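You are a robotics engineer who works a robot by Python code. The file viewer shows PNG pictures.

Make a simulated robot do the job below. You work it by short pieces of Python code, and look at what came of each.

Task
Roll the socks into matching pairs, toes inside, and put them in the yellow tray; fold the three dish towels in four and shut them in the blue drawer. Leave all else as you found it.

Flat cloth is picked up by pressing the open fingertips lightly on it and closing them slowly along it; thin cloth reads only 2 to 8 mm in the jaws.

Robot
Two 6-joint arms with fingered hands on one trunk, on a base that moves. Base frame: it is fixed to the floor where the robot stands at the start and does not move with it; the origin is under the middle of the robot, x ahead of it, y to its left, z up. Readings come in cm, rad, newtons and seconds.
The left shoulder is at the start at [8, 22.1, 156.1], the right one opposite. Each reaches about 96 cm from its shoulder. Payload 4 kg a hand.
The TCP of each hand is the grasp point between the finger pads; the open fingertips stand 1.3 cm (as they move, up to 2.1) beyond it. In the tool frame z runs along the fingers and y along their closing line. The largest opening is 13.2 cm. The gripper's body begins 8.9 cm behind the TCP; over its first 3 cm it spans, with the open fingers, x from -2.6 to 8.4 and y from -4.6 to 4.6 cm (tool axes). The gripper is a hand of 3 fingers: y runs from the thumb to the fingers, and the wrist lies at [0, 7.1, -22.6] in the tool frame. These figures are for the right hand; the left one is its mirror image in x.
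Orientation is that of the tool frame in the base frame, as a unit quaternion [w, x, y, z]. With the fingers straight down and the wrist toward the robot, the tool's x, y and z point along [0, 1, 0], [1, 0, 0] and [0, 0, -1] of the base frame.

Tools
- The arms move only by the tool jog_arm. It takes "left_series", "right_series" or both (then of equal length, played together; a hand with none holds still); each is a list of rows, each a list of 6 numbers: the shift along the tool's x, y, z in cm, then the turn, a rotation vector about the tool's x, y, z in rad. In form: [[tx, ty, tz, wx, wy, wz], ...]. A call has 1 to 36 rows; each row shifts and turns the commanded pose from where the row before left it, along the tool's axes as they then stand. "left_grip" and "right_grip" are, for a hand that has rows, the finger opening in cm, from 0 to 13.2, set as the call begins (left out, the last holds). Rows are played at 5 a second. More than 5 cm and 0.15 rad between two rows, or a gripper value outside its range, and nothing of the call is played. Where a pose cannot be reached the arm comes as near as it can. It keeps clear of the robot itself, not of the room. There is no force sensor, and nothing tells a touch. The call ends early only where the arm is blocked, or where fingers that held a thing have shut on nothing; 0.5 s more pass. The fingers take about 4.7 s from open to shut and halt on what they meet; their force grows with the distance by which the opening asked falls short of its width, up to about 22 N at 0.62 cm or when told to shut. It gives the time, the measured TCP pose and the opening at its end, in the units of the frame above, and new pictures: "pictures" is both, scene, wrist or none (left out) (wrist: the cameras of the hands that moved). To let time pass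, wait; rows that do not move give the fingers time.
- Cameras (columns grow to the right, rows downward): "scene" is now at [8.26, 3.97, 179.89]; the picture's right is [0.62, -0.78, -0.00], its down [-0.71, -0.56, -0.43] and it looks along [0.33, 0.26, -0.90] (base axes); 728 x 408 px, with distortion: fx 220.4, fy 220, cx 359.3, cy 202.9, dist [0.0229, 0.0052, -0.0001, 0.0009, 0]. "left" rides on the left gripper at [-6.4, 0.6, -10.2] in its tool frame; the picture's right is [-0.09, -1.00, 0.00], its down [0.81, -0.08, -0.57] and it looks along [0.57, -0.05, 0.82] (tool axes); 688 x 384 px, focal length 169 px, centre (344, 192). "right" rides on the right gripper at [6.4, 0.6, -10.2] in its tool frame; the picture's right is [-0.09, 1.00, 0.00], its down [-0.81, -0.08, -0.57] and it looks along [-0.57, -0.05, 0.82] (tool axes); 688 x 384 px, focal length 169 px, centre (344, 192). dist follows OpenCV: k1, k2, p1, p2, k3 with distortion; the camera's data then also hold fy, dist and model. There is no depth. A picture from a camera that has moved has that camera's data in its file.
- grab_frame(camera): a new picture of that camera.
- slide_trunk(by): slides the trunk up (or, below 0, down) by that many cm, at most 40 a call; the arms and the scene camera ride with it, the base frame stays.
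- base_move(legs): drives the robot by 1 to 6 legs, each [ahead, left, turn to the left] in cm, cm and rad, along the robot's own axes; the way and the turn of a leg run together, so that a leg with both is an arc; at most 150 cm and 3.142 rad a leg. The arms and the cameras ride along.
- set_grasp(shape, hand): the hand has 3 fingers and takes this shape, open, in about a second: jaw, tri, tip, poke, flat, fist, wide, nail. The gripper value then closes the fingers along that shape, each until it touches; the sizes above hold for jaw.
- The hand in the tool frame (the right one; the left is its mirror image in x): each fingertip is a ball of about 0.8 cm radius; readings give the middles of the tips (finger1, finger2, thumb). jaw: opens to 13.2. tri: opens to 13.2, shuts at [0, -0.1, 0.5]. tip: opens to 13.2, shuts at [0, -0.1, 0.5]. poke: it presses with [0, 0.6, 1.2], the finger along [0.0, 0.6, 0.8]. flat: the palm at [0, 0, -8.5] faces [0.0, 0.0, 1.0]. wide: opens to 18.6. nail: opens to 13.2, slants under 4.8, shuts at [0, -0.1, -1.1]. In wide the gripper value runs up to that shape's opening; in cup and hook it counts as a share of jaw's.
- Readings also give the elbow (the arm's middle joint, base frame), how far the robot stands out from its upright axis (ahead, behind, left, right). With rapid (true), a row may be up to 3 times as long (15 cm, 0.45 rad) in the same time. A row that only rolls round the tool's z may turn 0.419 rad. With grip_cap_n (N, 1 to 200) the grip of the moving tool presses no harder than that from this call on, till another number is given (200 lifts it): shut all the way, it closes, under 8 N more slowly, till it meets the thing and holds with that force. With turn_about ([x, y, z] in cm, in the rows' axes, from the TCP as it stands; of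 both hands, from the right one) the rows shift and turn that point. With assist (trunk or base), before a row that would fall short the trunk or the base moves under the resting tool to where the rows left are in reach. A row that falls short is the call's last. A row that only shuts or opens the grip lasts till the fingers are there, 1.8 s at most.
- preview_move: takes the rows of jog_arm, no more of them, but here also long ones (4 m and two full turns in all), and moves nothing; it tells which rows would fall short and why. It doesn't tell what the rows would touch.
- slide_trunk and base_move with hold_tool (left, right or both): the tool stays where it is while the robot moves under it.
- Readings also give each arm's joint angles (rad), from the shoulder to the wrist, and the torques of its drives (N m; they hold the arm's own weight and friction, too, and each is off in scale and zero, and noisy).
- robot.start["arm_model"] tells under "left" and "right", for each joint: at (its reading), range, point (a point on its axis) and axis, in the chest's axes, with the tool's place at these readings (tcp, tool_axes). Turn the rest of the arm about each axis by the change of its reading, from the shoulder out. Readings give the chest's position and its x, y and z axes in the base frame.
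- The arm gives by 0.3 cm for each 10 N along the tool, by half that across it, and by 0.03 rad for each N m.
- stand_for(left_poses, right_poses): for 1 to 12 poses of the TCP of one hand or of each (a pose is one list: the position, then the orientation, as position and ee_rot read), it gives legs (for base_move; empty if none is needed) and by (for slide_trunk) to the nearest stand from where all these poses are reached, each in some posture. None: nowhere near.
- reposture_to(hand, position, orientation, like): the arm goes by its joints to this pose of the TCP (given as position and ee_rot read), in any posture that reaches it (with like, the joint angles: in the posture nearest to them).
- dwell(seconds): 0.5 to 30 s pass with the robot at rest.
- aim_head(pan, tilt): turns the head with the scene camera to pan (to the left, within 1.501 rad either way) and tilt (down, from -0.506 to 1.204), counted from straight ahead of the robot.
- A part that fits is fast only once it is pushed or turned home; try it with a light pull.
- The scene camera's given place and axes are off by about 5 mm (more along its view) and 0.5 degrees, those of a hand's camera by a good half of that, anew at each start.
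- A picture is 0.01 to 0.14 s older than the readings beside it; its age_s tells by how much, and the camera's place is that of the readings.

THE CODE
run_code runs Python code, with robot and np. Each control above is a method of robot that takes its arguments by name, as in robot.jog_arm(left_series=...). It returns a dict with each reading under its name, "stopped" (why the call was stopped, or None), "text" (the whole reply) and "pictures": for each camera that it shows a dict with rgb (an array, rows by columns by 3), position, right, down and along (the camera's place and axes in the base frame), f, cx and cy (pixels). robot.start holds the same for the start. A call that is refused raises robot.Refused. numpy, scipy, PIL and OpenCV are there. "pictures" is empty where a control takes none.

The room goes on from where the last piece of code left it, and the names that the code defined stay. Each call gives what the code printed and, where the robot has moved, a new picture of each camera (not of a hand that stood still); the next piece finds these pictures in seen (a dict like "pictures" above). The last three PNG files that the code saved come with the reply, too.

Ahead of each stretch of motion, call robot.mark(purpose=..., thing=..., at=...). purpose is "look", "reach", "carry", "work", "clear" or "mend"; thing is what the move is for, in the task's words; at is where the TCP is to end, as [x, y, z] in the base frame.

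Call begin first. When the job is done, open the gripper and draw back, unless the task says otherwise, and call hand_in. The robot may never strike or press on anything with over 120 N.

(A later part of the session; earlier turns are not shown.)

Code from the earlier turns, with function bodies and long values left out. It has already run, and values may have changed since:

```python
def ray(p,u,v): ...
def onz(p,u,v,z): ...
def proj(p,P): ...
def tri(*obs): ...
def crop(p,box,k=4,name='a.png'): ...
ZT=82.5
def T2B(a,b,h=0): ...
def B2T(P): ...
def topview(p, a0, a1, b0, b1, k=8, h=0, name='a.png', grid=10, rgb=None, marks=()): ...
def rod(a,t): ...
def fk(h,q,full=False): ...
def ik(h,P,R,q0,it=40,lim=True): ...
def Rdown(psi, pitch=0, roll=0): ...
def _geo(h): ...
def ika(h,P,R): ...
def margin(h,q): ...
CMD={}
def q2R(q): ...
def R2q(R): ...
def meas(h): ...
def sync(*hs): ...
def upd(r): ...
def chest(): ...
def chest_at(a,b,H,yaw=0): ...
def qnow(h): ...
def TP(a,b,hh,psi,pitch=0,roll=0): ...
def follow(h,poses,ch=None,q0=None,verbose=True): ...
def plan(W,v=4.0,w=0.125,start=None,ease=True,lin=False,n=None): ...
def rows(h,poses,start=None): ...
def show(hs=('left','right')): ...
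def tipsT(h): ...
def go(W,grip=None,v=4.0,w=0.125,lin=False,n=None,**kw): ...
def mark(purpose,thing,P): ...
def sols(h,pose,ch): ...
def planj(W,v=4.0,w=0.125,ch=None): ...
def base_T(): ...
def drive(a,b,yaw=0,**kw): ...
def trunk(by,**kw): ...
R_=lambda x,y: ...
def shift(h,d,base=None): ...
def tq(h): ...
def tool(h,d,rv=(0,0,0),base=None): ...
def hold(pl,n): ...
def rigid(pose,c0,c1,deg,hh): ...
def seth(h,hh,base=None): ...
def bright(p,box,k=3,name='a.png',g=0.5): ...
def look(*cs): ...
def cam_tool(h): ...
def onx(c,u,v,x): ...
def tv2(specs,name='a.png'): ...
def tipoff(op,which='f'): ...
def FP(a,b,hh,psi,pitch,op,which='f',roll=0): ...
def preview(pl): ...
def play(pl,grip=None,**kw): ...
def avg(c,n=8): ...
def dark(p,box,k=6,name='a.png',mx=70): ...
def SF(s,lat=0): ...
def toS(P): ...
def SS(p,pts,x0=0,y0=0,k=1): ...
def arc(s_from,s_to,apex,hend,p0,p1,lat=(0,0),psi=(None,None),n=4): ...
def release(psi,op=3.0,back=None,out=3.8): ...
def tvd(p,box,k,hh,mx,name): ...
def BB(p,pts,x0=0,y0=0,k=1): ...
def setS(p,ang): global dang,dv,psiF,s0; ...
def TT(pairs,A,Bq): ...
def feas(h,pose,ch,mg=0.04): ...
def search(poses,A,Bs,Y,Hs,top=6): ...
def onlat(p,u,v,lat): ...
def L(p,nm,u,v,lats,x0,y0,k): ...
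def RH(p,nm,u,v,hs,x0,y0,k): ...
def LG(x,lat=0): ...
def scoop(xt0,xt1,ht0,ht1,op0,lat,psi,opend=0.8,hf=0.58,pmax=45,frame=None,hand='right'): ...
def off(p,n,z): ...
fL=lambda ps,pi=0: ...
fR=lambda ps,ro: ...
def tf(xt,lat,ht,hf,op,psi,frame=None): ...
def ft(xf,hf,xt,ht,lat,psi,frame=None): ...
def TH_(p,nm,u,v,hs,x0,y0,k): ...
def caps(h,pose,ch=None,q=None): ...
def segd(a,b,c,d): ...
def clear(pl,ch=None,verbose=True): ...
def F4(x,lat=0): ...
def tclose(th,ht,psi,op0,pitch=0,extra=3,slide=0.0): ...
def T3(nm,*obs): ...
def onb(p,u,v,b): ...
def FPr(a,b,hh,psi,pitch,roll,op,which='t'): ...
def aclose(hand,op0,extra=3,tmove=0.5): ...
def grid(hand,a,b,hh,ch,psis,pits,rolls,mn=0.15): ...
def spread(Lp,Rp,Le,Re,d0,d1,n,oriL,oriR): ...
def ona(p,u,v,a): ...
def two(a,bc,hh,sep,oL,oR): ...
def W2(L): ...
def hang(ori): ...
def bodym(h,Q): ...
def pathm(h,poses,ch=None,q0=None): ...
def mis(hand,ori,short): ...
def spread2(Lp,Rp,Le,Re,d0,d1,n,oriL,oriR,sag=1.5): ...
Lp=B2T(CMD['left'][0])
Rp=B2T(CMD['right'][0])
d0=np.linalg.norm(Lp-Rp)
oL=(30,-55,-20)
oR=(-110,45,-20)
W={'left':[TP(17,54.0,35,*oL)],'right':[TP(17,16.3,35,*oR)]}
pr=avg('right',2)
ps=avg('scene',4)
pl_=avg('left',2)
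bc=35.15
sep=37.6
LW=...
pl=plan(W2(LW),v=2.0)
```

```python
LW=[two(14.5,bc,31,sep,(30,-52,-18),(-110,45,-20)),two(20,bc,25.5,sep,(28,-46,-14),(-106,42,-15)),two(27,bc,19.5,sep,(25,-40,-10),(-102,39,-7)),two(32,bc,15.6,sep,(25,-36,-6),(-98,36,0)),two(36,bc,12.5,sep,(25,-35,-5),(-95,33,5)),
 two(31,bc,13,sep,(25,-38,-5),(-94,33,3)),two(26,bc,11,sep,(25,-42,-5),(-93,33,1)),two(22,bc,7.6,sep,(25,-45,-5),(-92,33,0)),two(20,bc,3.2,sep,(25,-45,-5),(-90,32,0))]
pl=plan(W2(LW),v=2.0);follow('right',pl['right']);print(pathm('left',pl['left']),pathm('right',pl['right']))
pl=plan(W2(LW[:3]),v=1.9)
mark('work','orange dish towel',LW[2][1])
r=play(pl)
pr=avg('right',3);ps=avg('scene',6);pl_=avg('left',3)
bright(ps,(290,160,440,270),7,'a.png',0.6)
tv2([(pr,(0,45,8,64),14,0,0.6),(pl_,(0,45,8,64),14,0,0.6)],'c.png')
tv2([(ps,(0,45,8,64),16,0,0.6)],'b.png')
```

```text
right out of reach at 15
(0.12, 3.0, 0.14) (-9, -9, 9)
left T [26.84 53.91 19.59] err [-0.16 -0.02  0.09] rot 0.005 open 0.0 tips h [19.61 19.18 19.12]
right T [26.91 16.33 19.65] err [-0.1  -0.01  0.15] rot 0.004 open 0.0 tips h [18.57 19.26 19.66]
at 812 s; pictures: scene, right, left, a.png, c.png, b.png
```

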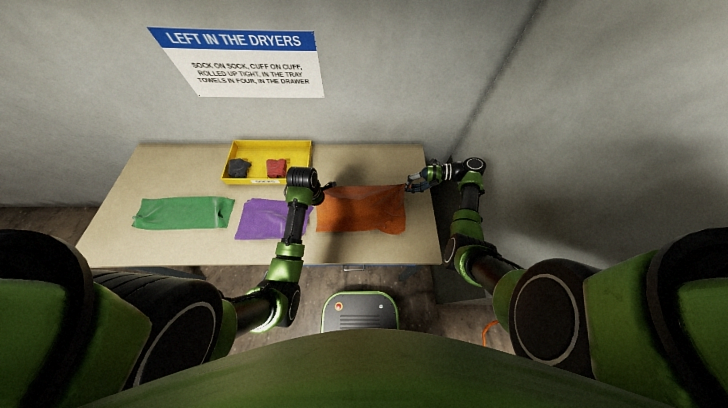

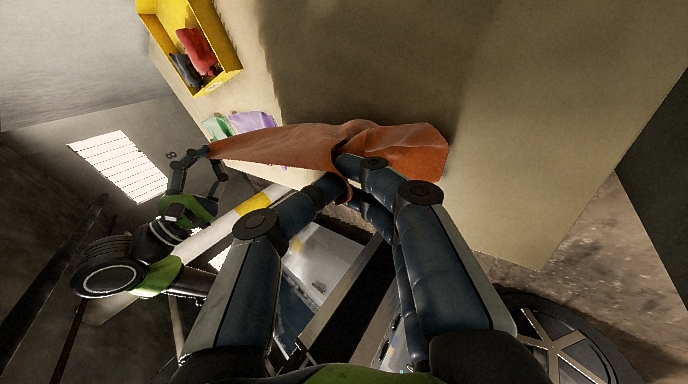

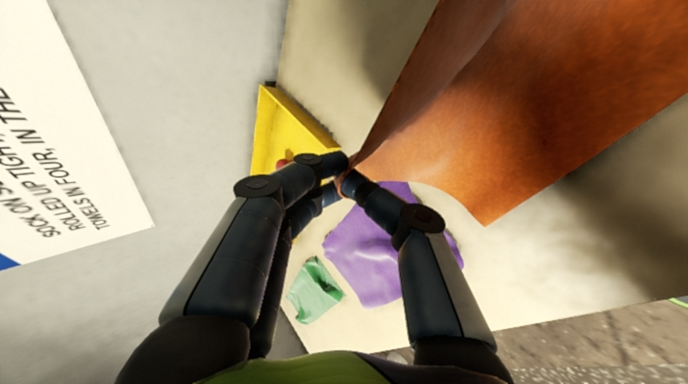

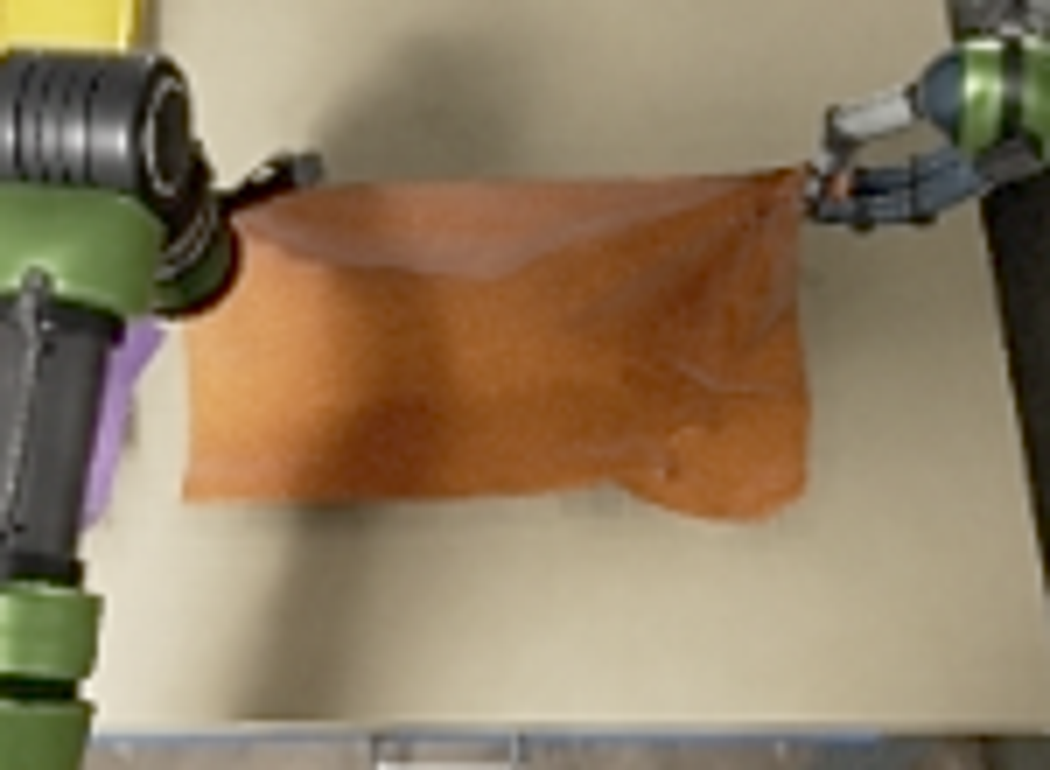

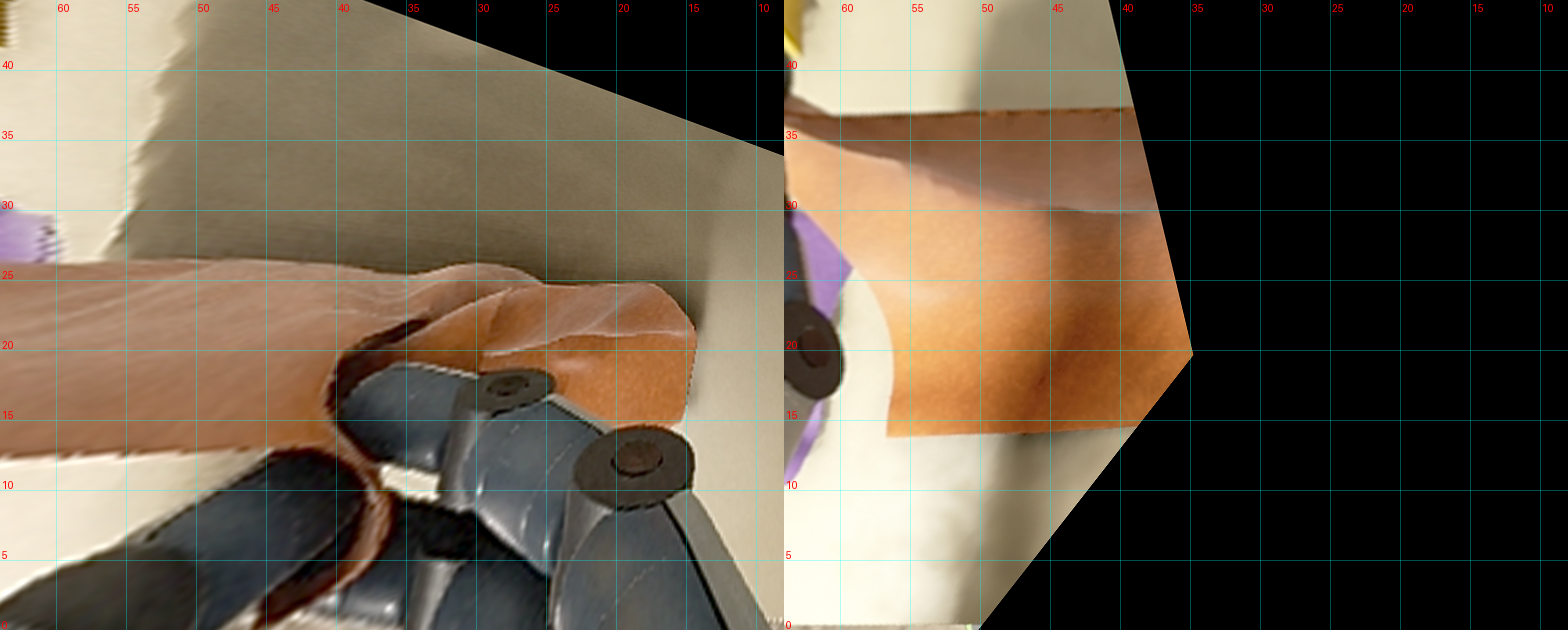

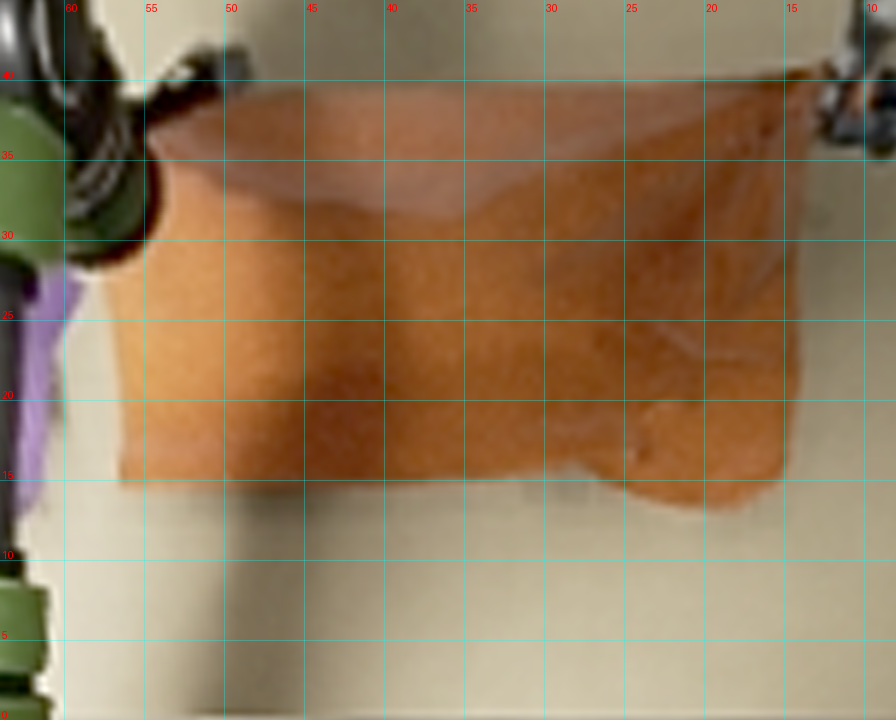

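```python
mark('work','orange dish towel',TP(35,16.3,19.5,-102,39,-7))
r=drive(-22,36.4,0);show()
pr=avg('right',3);ps=avg('scene',6);pl_=avg('left',3)
tv2([(pr,(0,45,8,64),14,0,0.6),(pl_,(0,45,8,64),14,0,0.6)],'c.png')
tv2([(ps,(0,45,8,64),16,0,0.6)],'b.png')
```

```text
base [-21.89  36.09  -0.  ]
left T [34.78 53.94 19.7 ] err [0. 0. 0.] rot 0.000 open 0.0 tips h [19.72 19.29 19.23]
right T [34.8  16.38 19.69] err [0. 0. 0.] rot 0.000 open 0.0 tips h [18.61 19.3  19.7 ]
at 814 s; pictures: scene, right, left, c.png, b.png
```

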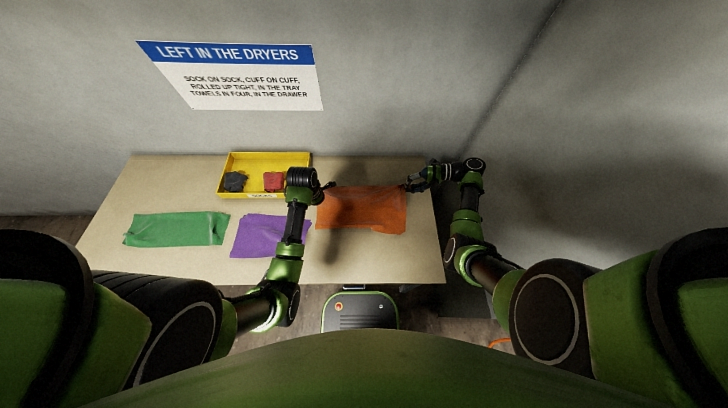

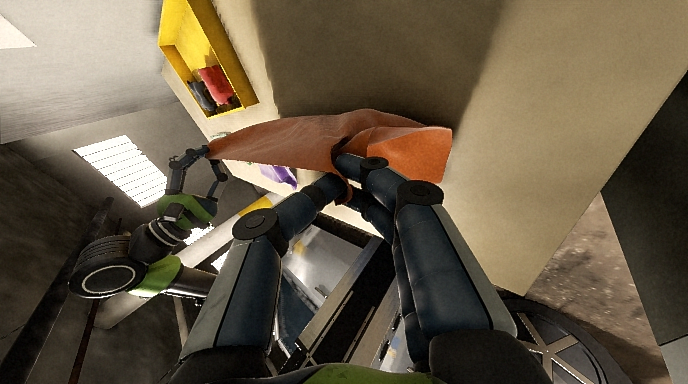

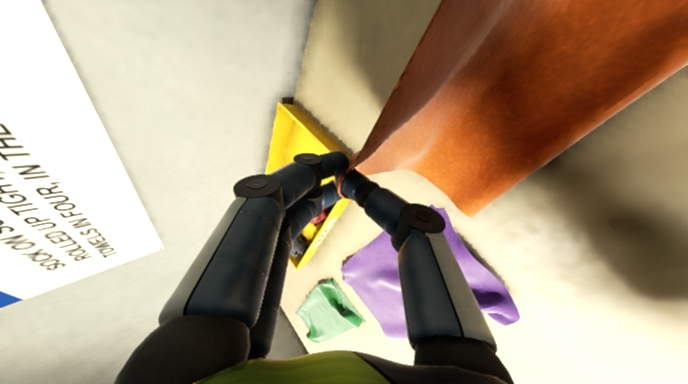

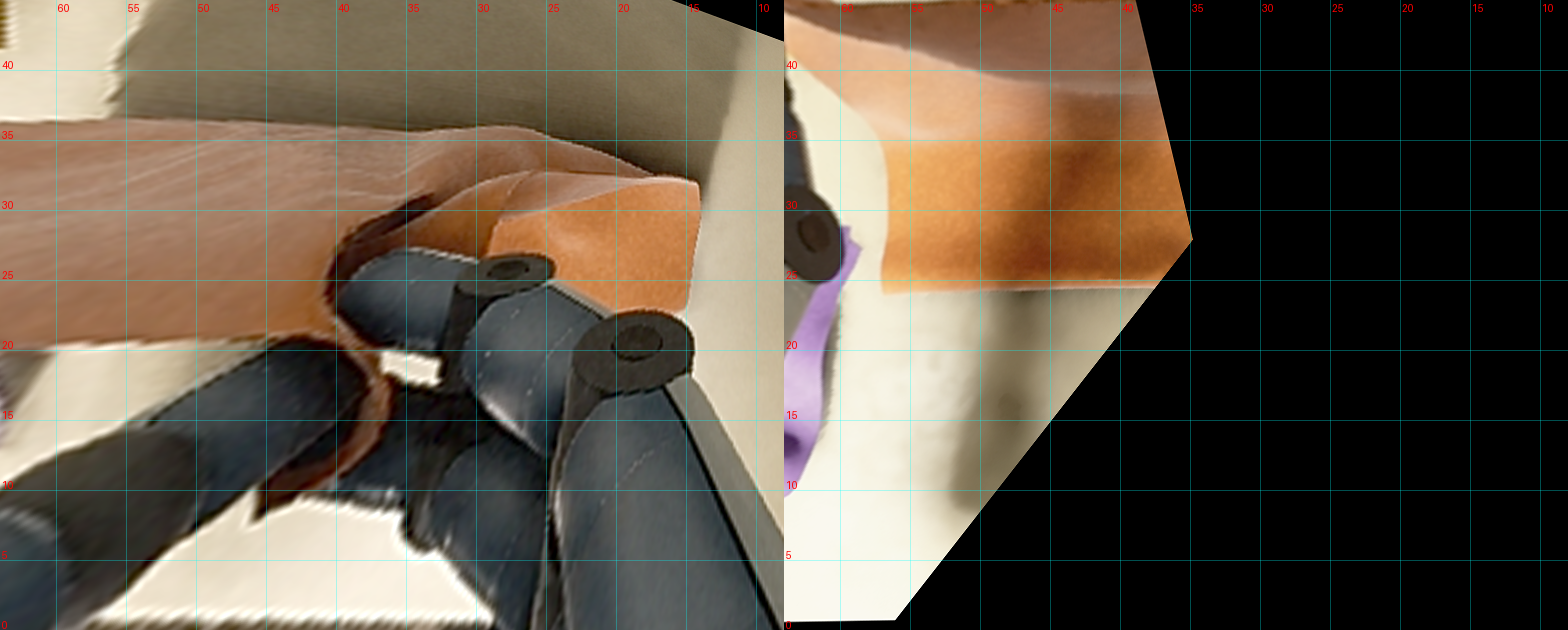

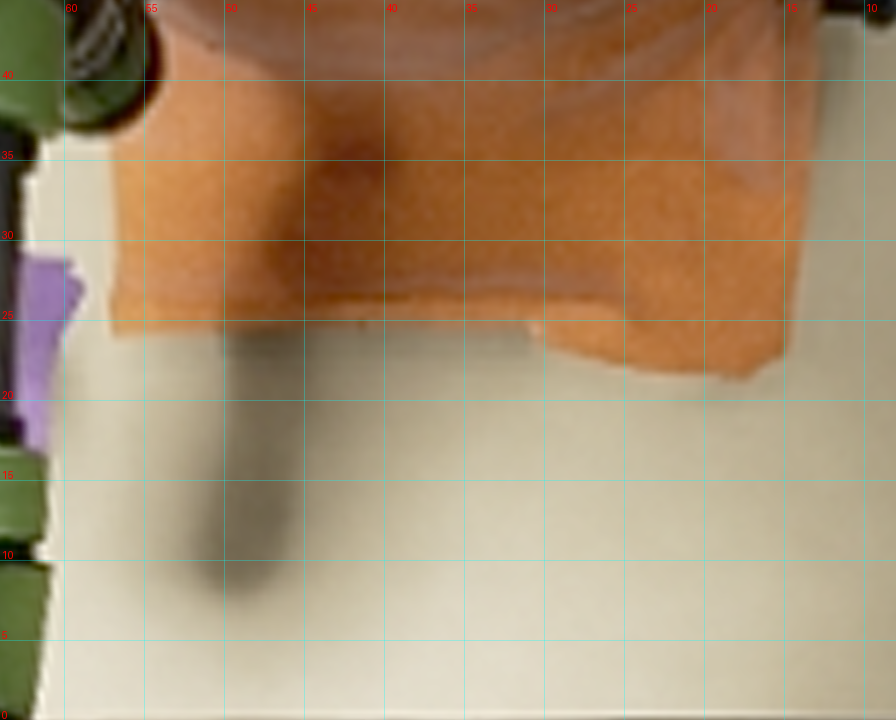

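```python
bc=35.2
LW=[two(39,bc,16,sep,(25,-36,-6),(-98,36,3)),two(42,bc,12.6,sep,(25,-35,-5),(-95,32,10))]
pl=plan(W2(LW),v=1.4);print(pathm('left',pl['left']),pathm('right',pl['right']))
mark('work','orange dish towel',LW[-1][1])
r=play(pl)
pr=avg('right',3);ps=avg('scene',6);pl_=avg('left',3)
tv2([(pr,(10,50,8,64),14,0,0.6),(pl_,(10,50,8,64),14,0,0.6)],'c.png')
tv2([(ps,(10,50,8,64),18,0,0.6)],'b.png')
```

```text
(0.25, 7.7, 0.07) (0.24, 17.9, 0.06)
left T [42.22 54.01 12.51] err [ 0.22 -0.02 -0.09] rot 0.005 open 0.0 tips h [12.39 12.1  12.03]
right T [42.19 16.41 12.49] err [ 0.19 -0.01 -0.11] rot 0.006 open 0.0 tips h [11.68 11.8  12.43]
at 817 s; pictures: scene, right, left, c.png, b.png
```

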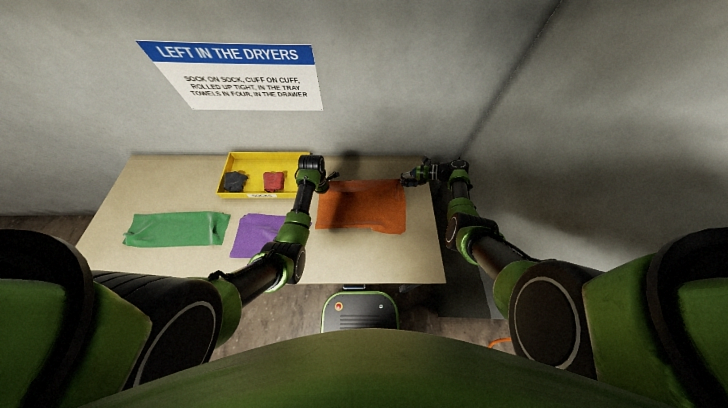

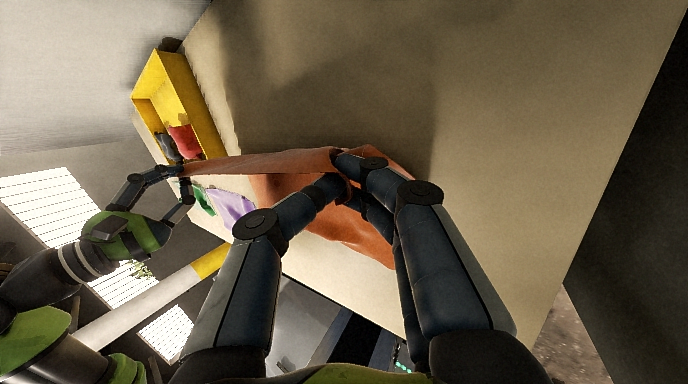

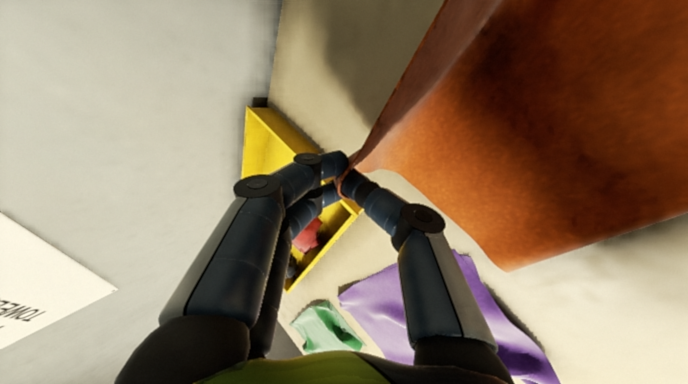

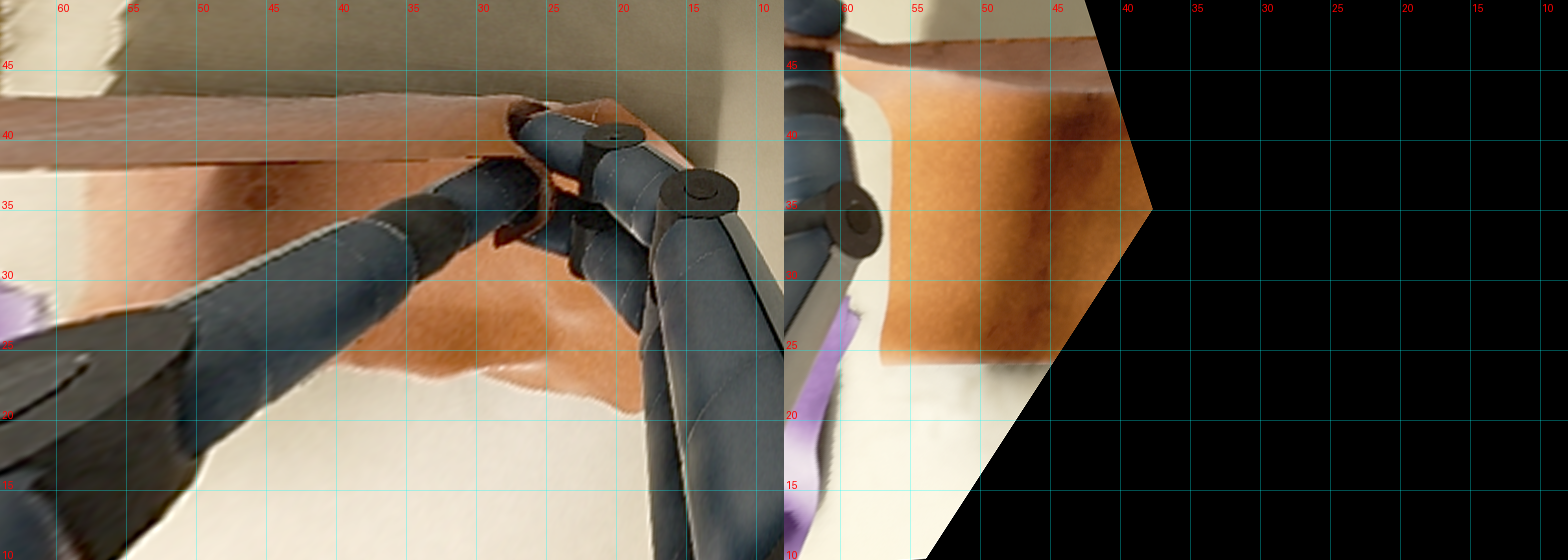

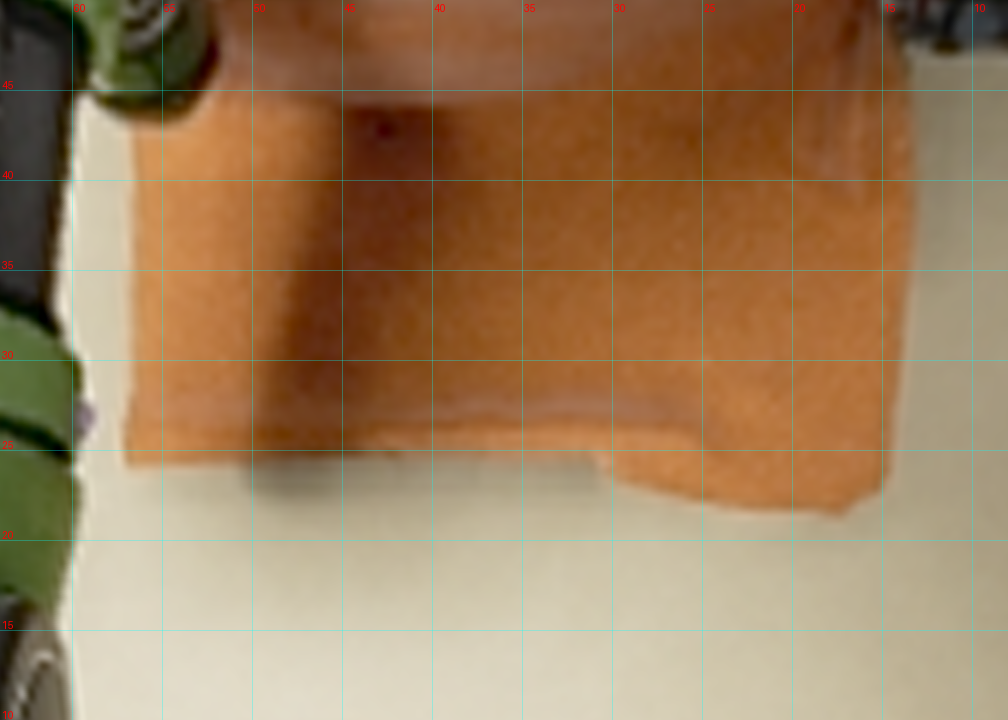

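```python
pr=avg('right',8);pl_=avg('left',8);ps=avg('scene',10)
bright(pr,(240,160,420,290),7,'a.png',0.7);bright(pl_,(440,150,688,300),5,'c.png',0.7);bright(ps,(305,205,415,245),12,'b.png',0.8)
```

```text
at 817 s; pictures: a.png, c.png, b.png
```

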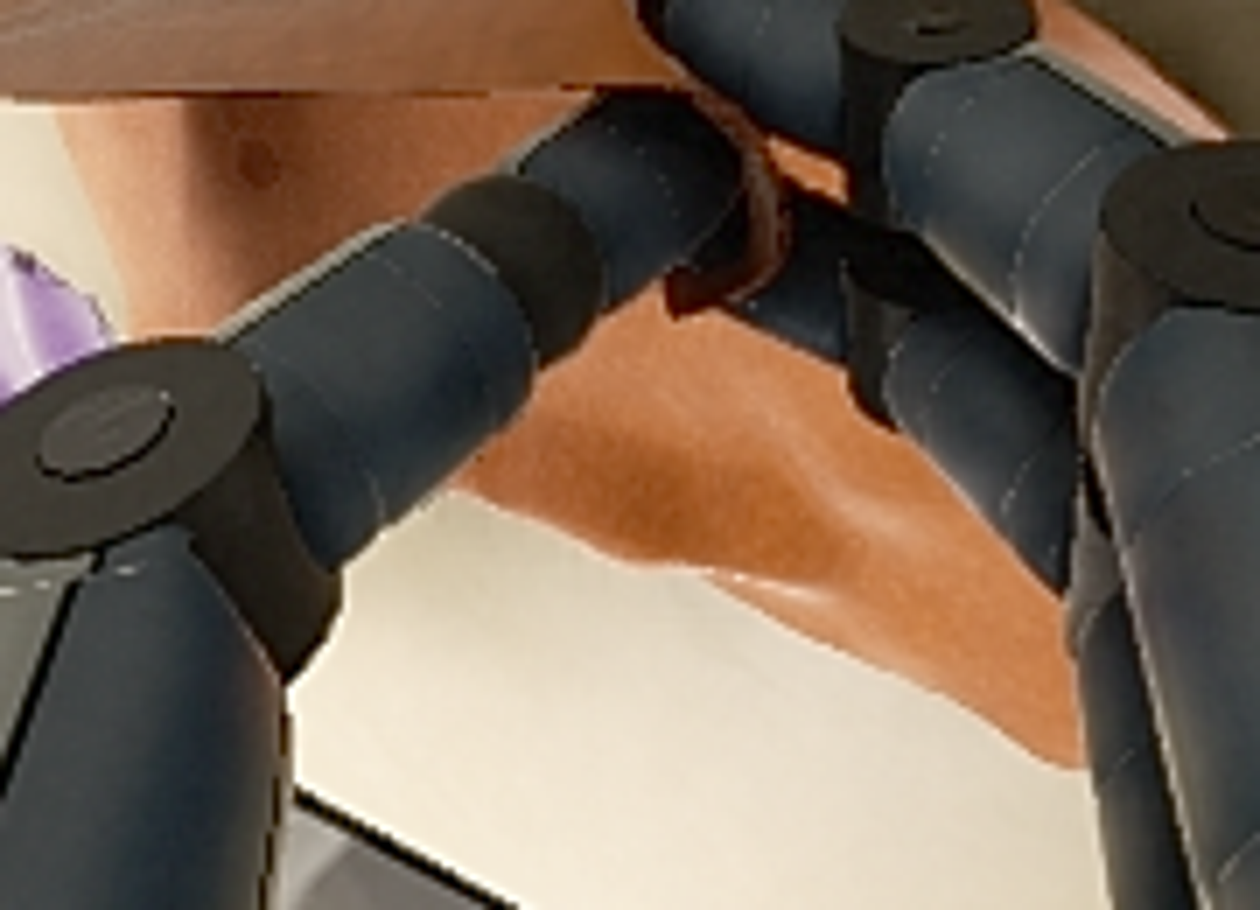

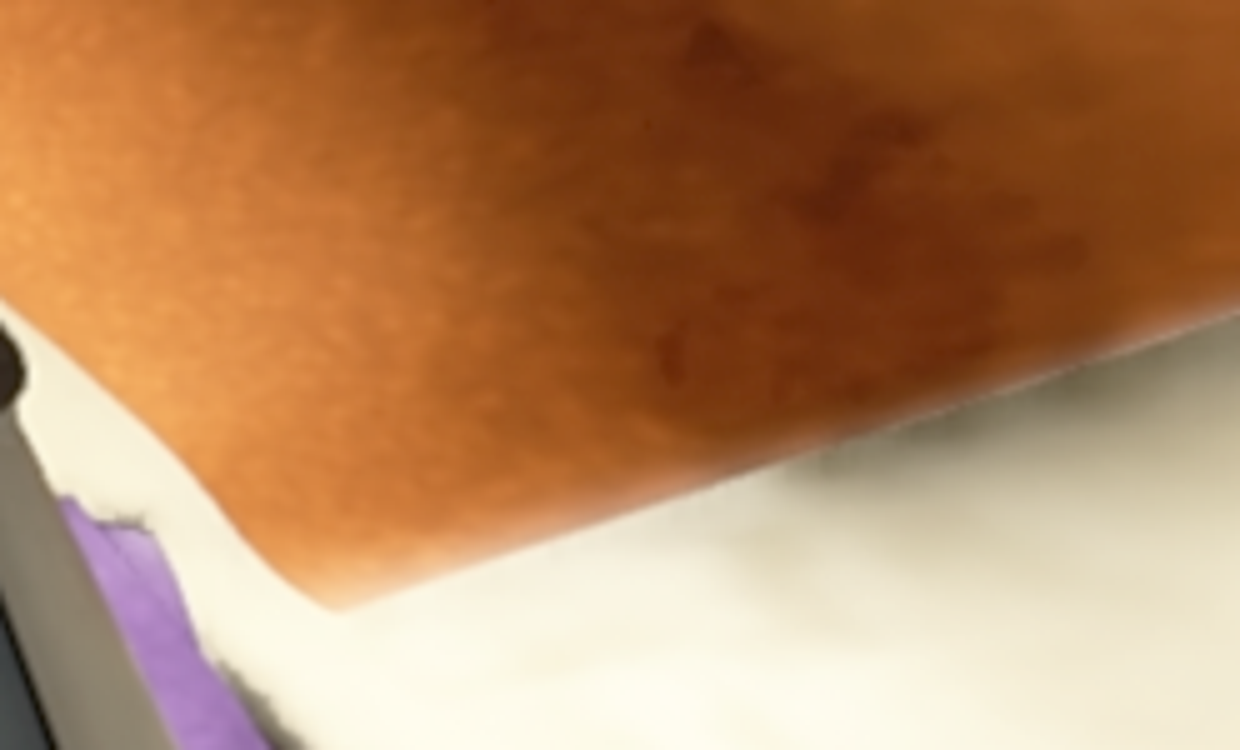

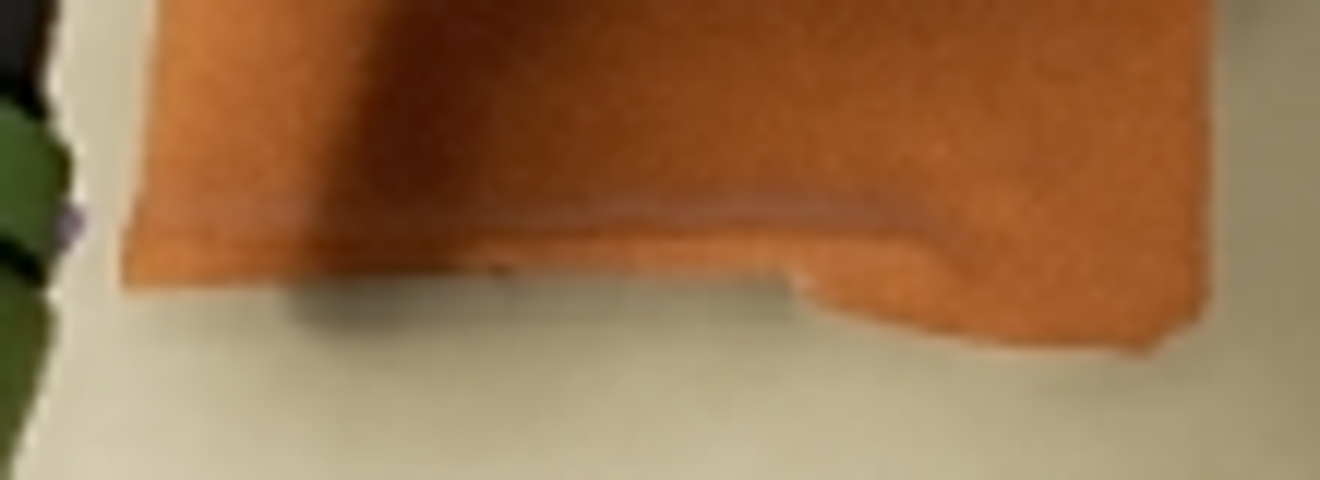

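```python
LW=[two(37,bc,13.7,sep,(25,-38,-5),(-94,33,5)),two(31.3,bc,12.1,sep,(25,-42,-5),(-93,33,1)),two(27,bc,8.4,sep,(25,-45,-5),(-92,33,0))]
pl=plan(W2(LW),v=1.8);print(pathm('left',pl['left']),pathm('right',pl['right']))
mark('work','orange dish towel',TP(24,16.4,3.2,-90,32,0))
r=play(pl)
pr=avg('right',3);ps=avg('scene',6);pl_=avg('left',3)
tv2([(pr,(10,50,8,64),14,0,0.6),(pl_,(10,50,8,64),14,0,0.6)],'c.png')
tv2([(ps,(10,50,8,64),18,0,0.6)],'b.png')
```

```text
(0.36, 3.0, 0.09) (0.22, 12.8, 0.08)
left T [27.22 53.98  8.32] err [ 0.22 -0.05 -0.08] rot 0.002 open 0.0 tips h [8.32 8.06 7.87]
right T [27.13 16.5   8.36] err [ 0.14  0.09 -0.04] rot 0.004 open 0.0 tips h [7.38 7.84 8.3 ]
at 820 s; pictures: scene, right, left, c.png, b.png
```

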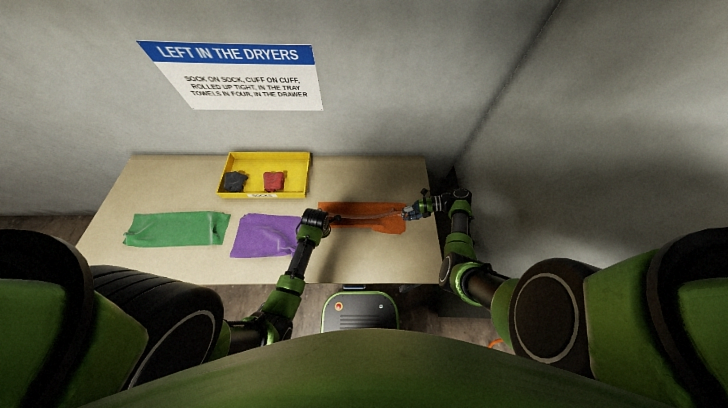

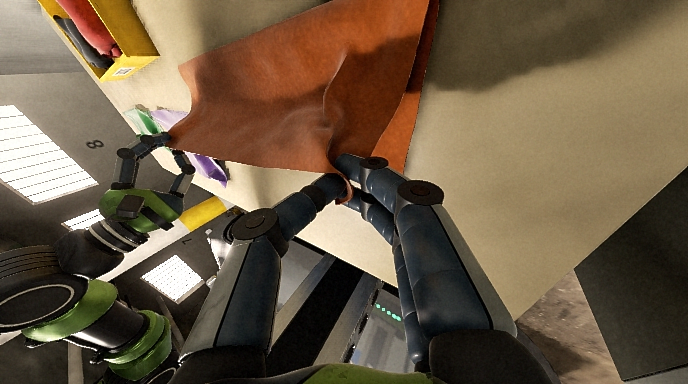

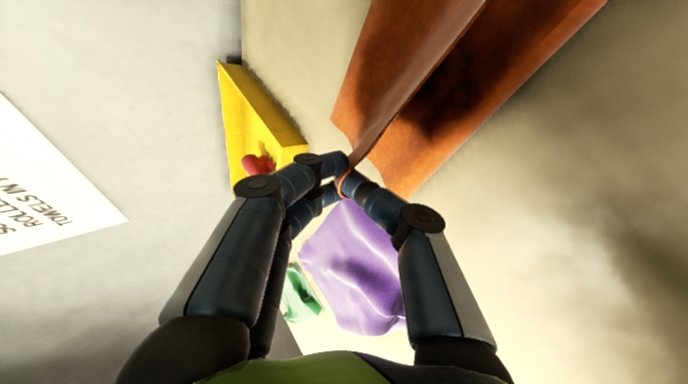

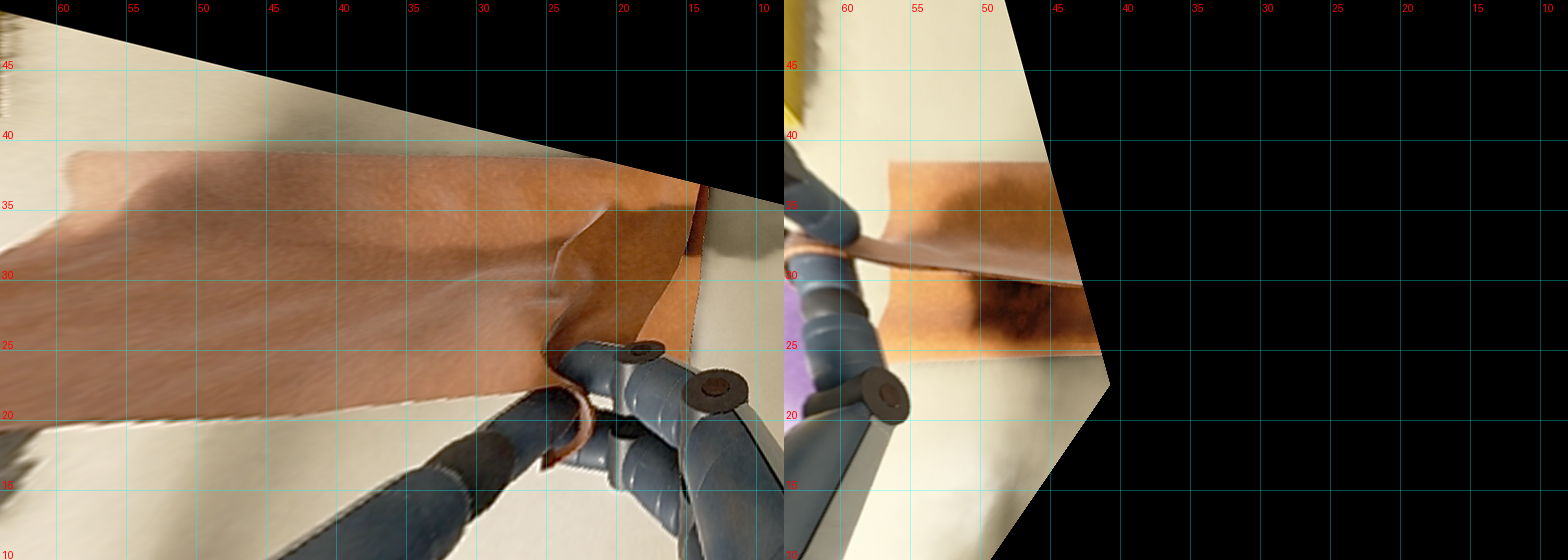

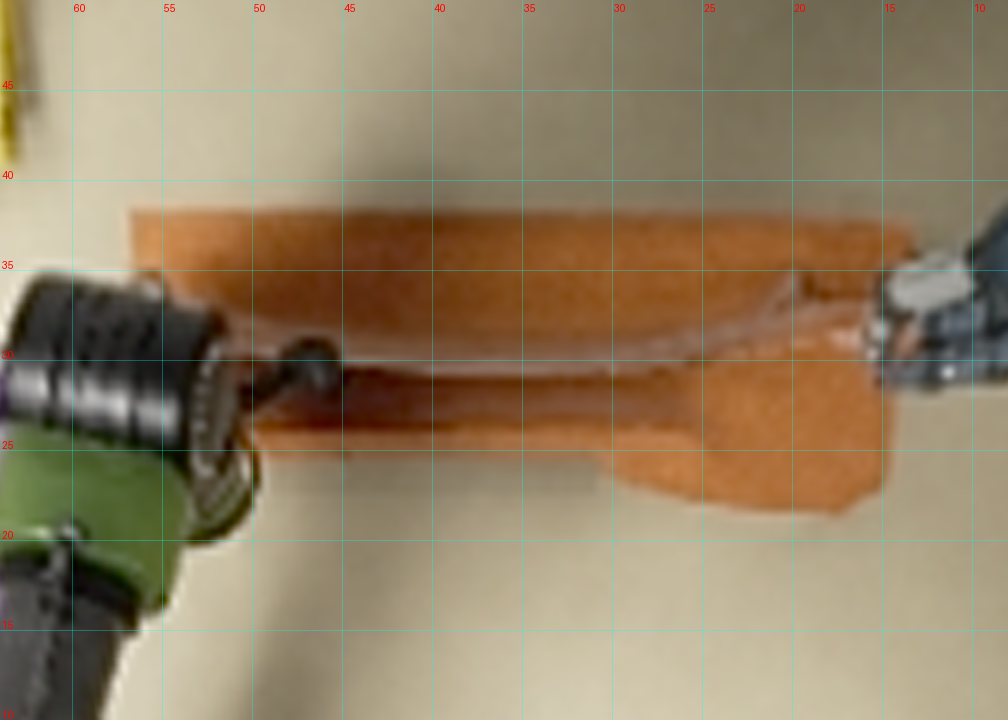

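```python
LW=[two(24.8,35.5,5.6,sep,(25,-44,-5),(-91,32,0)),two(23.6,35.6,3.0,sep,(25,-42,-5),(-90,30,0))]
pl=plan(W2(LW),v=1.5);print(pathm('left',pl['left']),pathm('right',pl['right']))
r=play(pl)
pr=avg('right',3);ps=avg('scene',6);pl_=avg('left',3)
bright(pr,(150,0,500,280),3,'a.png',0.6);bright(pl_,(200,0,600,280),3,'c.png',0.6)
tv2([(ps,(10,50,8,64),18,0,0.6)],'b.png')
```

```text
(0.64, 3.8, 0.03) (0.23, 12.1, 0.03)
left T [23.8  54.44  2.91] err [ 0.21  0.02 -0.09] rot 0.003 open 0.0 tips h [2.87 2.6  2.45]
right T [23.71 16.88  2.98] err [ 0.11  0.07 -0.02] rot 0.001 open 0.0 tips h [1.99 2.46 2.89]
at 822 s; pictures: scene, right, left, a.png, c.png, b.png
```

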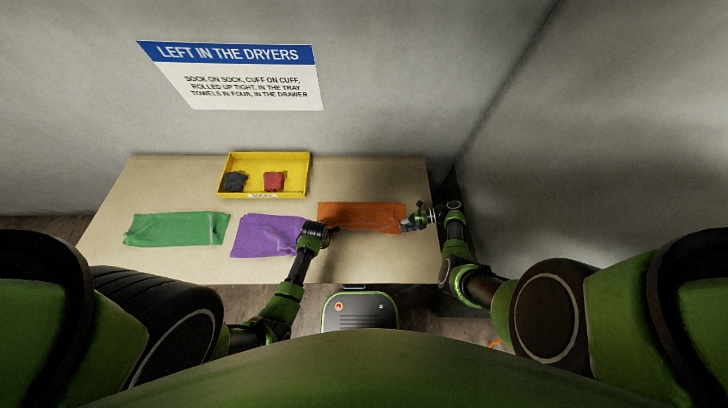

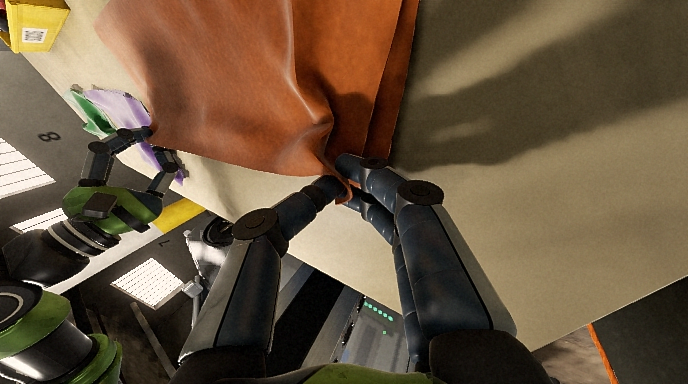

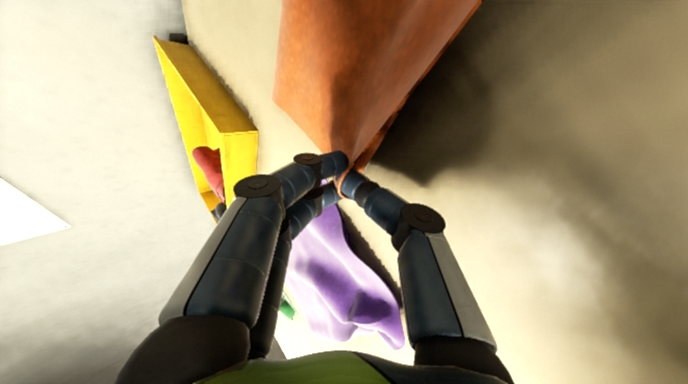

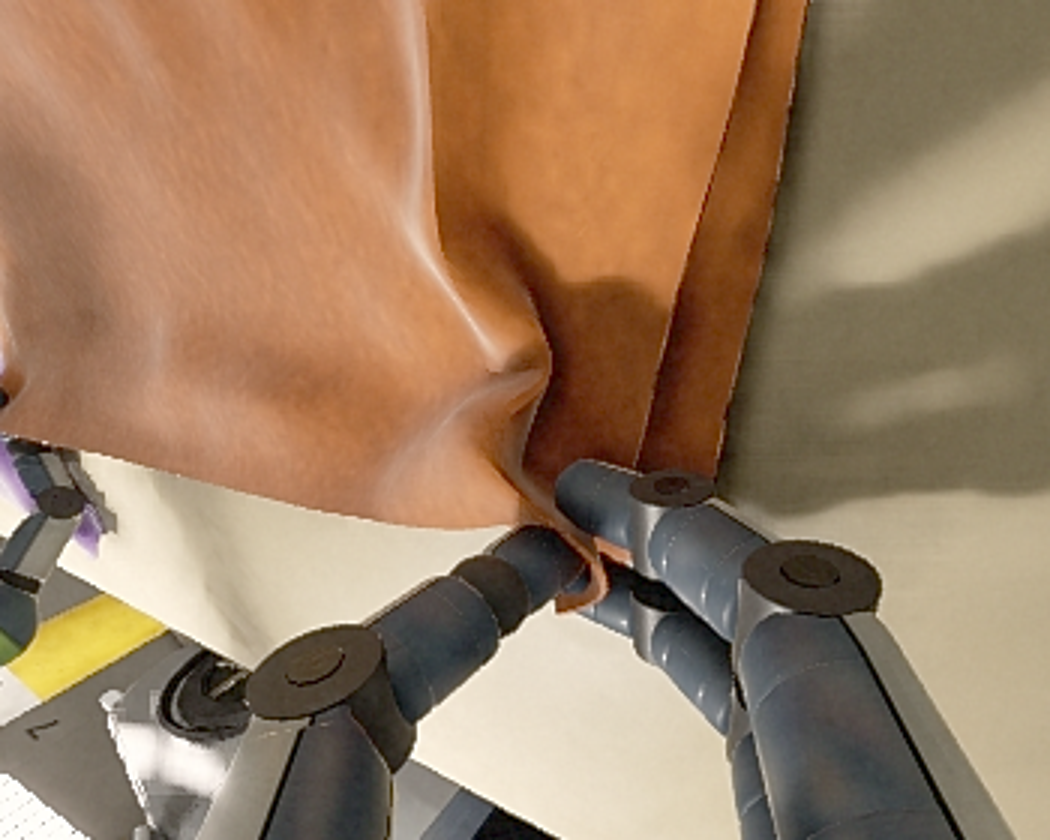

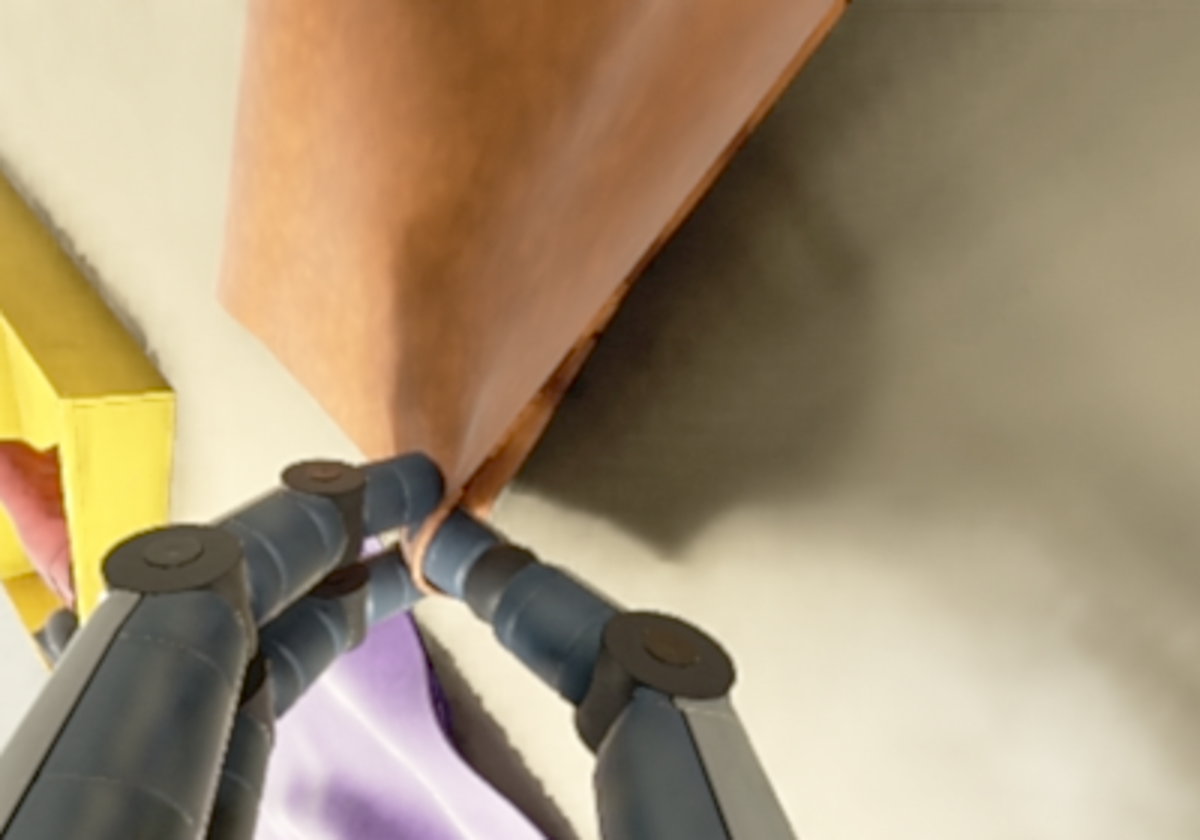

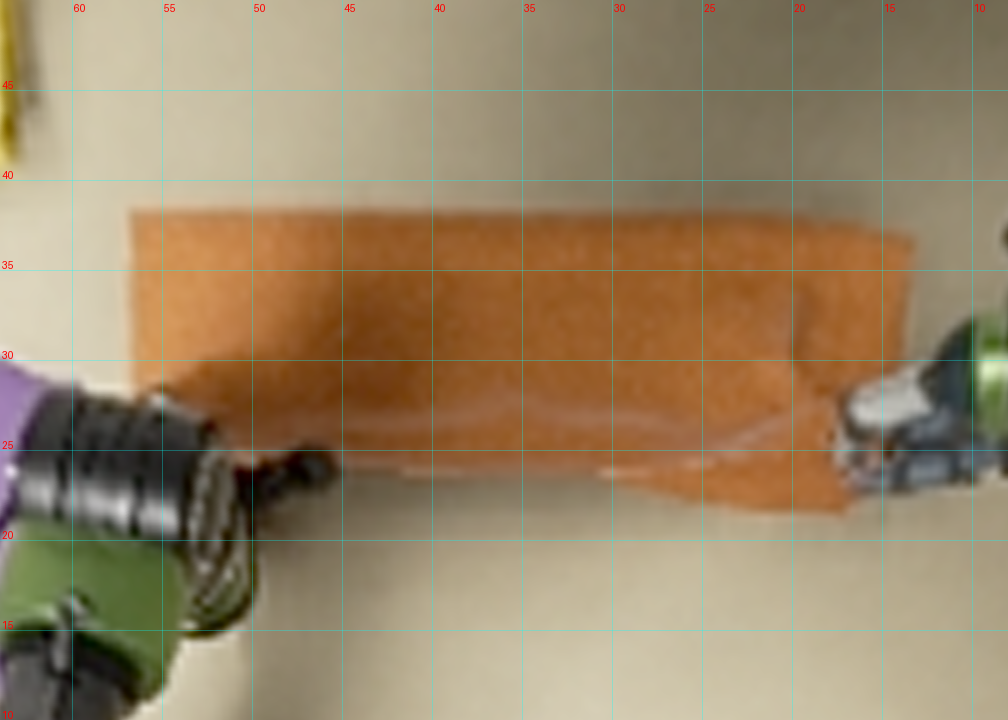

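```python
Wl=[TP(23.0,54.7,3.0,25,-42,-5),TP(22.2,55.2,3.3,25,-42,-5),TP(18.5,56,4.8,25,-42,-5),TP(15,56,11,30,-35,-5)]
Wr=[TP(23.0,16.3,3.0,-90,30,0),TP(22.2,15.2,3.2,-90,30,0),TP(18.6,12.5,4.6,-90,30,0),TP(15.5,13,11,-90,24,6)]
pl=plan({'left':Wl,'right':Wr},v=[0.4,0.5,1.4,2.6]);print(pathm('left',pl['left']),pathm('right',pl['right']))
mark('clear','orange dish towel',Wr[-1])
r=play(pl,grip={'left':3.0,'right':3.0})
pr=avg('right',3);ps=avg('scene',8);pl_=avg('left',3)
bright(pr,(100,0,500,230),3,'a.png',0.6)
tv2([(pr,(10,50,8,64),14,0,0.6),(pl_,(10,50,8,64),14,0,0.6)],'c.png')
tv2([(ps,(10,50,8,64),18,0,0.6)],'b.png')
```

```text
(0.43, 3.9, 0.11) (0.08, 2.3, 0.19)
left T [15.16 56.01 10.87] err [ 0.16 -0.01 -0.13] rot 0.004 open 3.09 tips h [11.8  11.68  9.16]
right T [15.57 13.04 10.86] err [ 0.07  0.04 -0.14] rot 0.005 open 3.09 tips h [ 9.54  9.28 11.46]
at 826 s; pictures: scene, right, left, a.png, c.png, b.png
```

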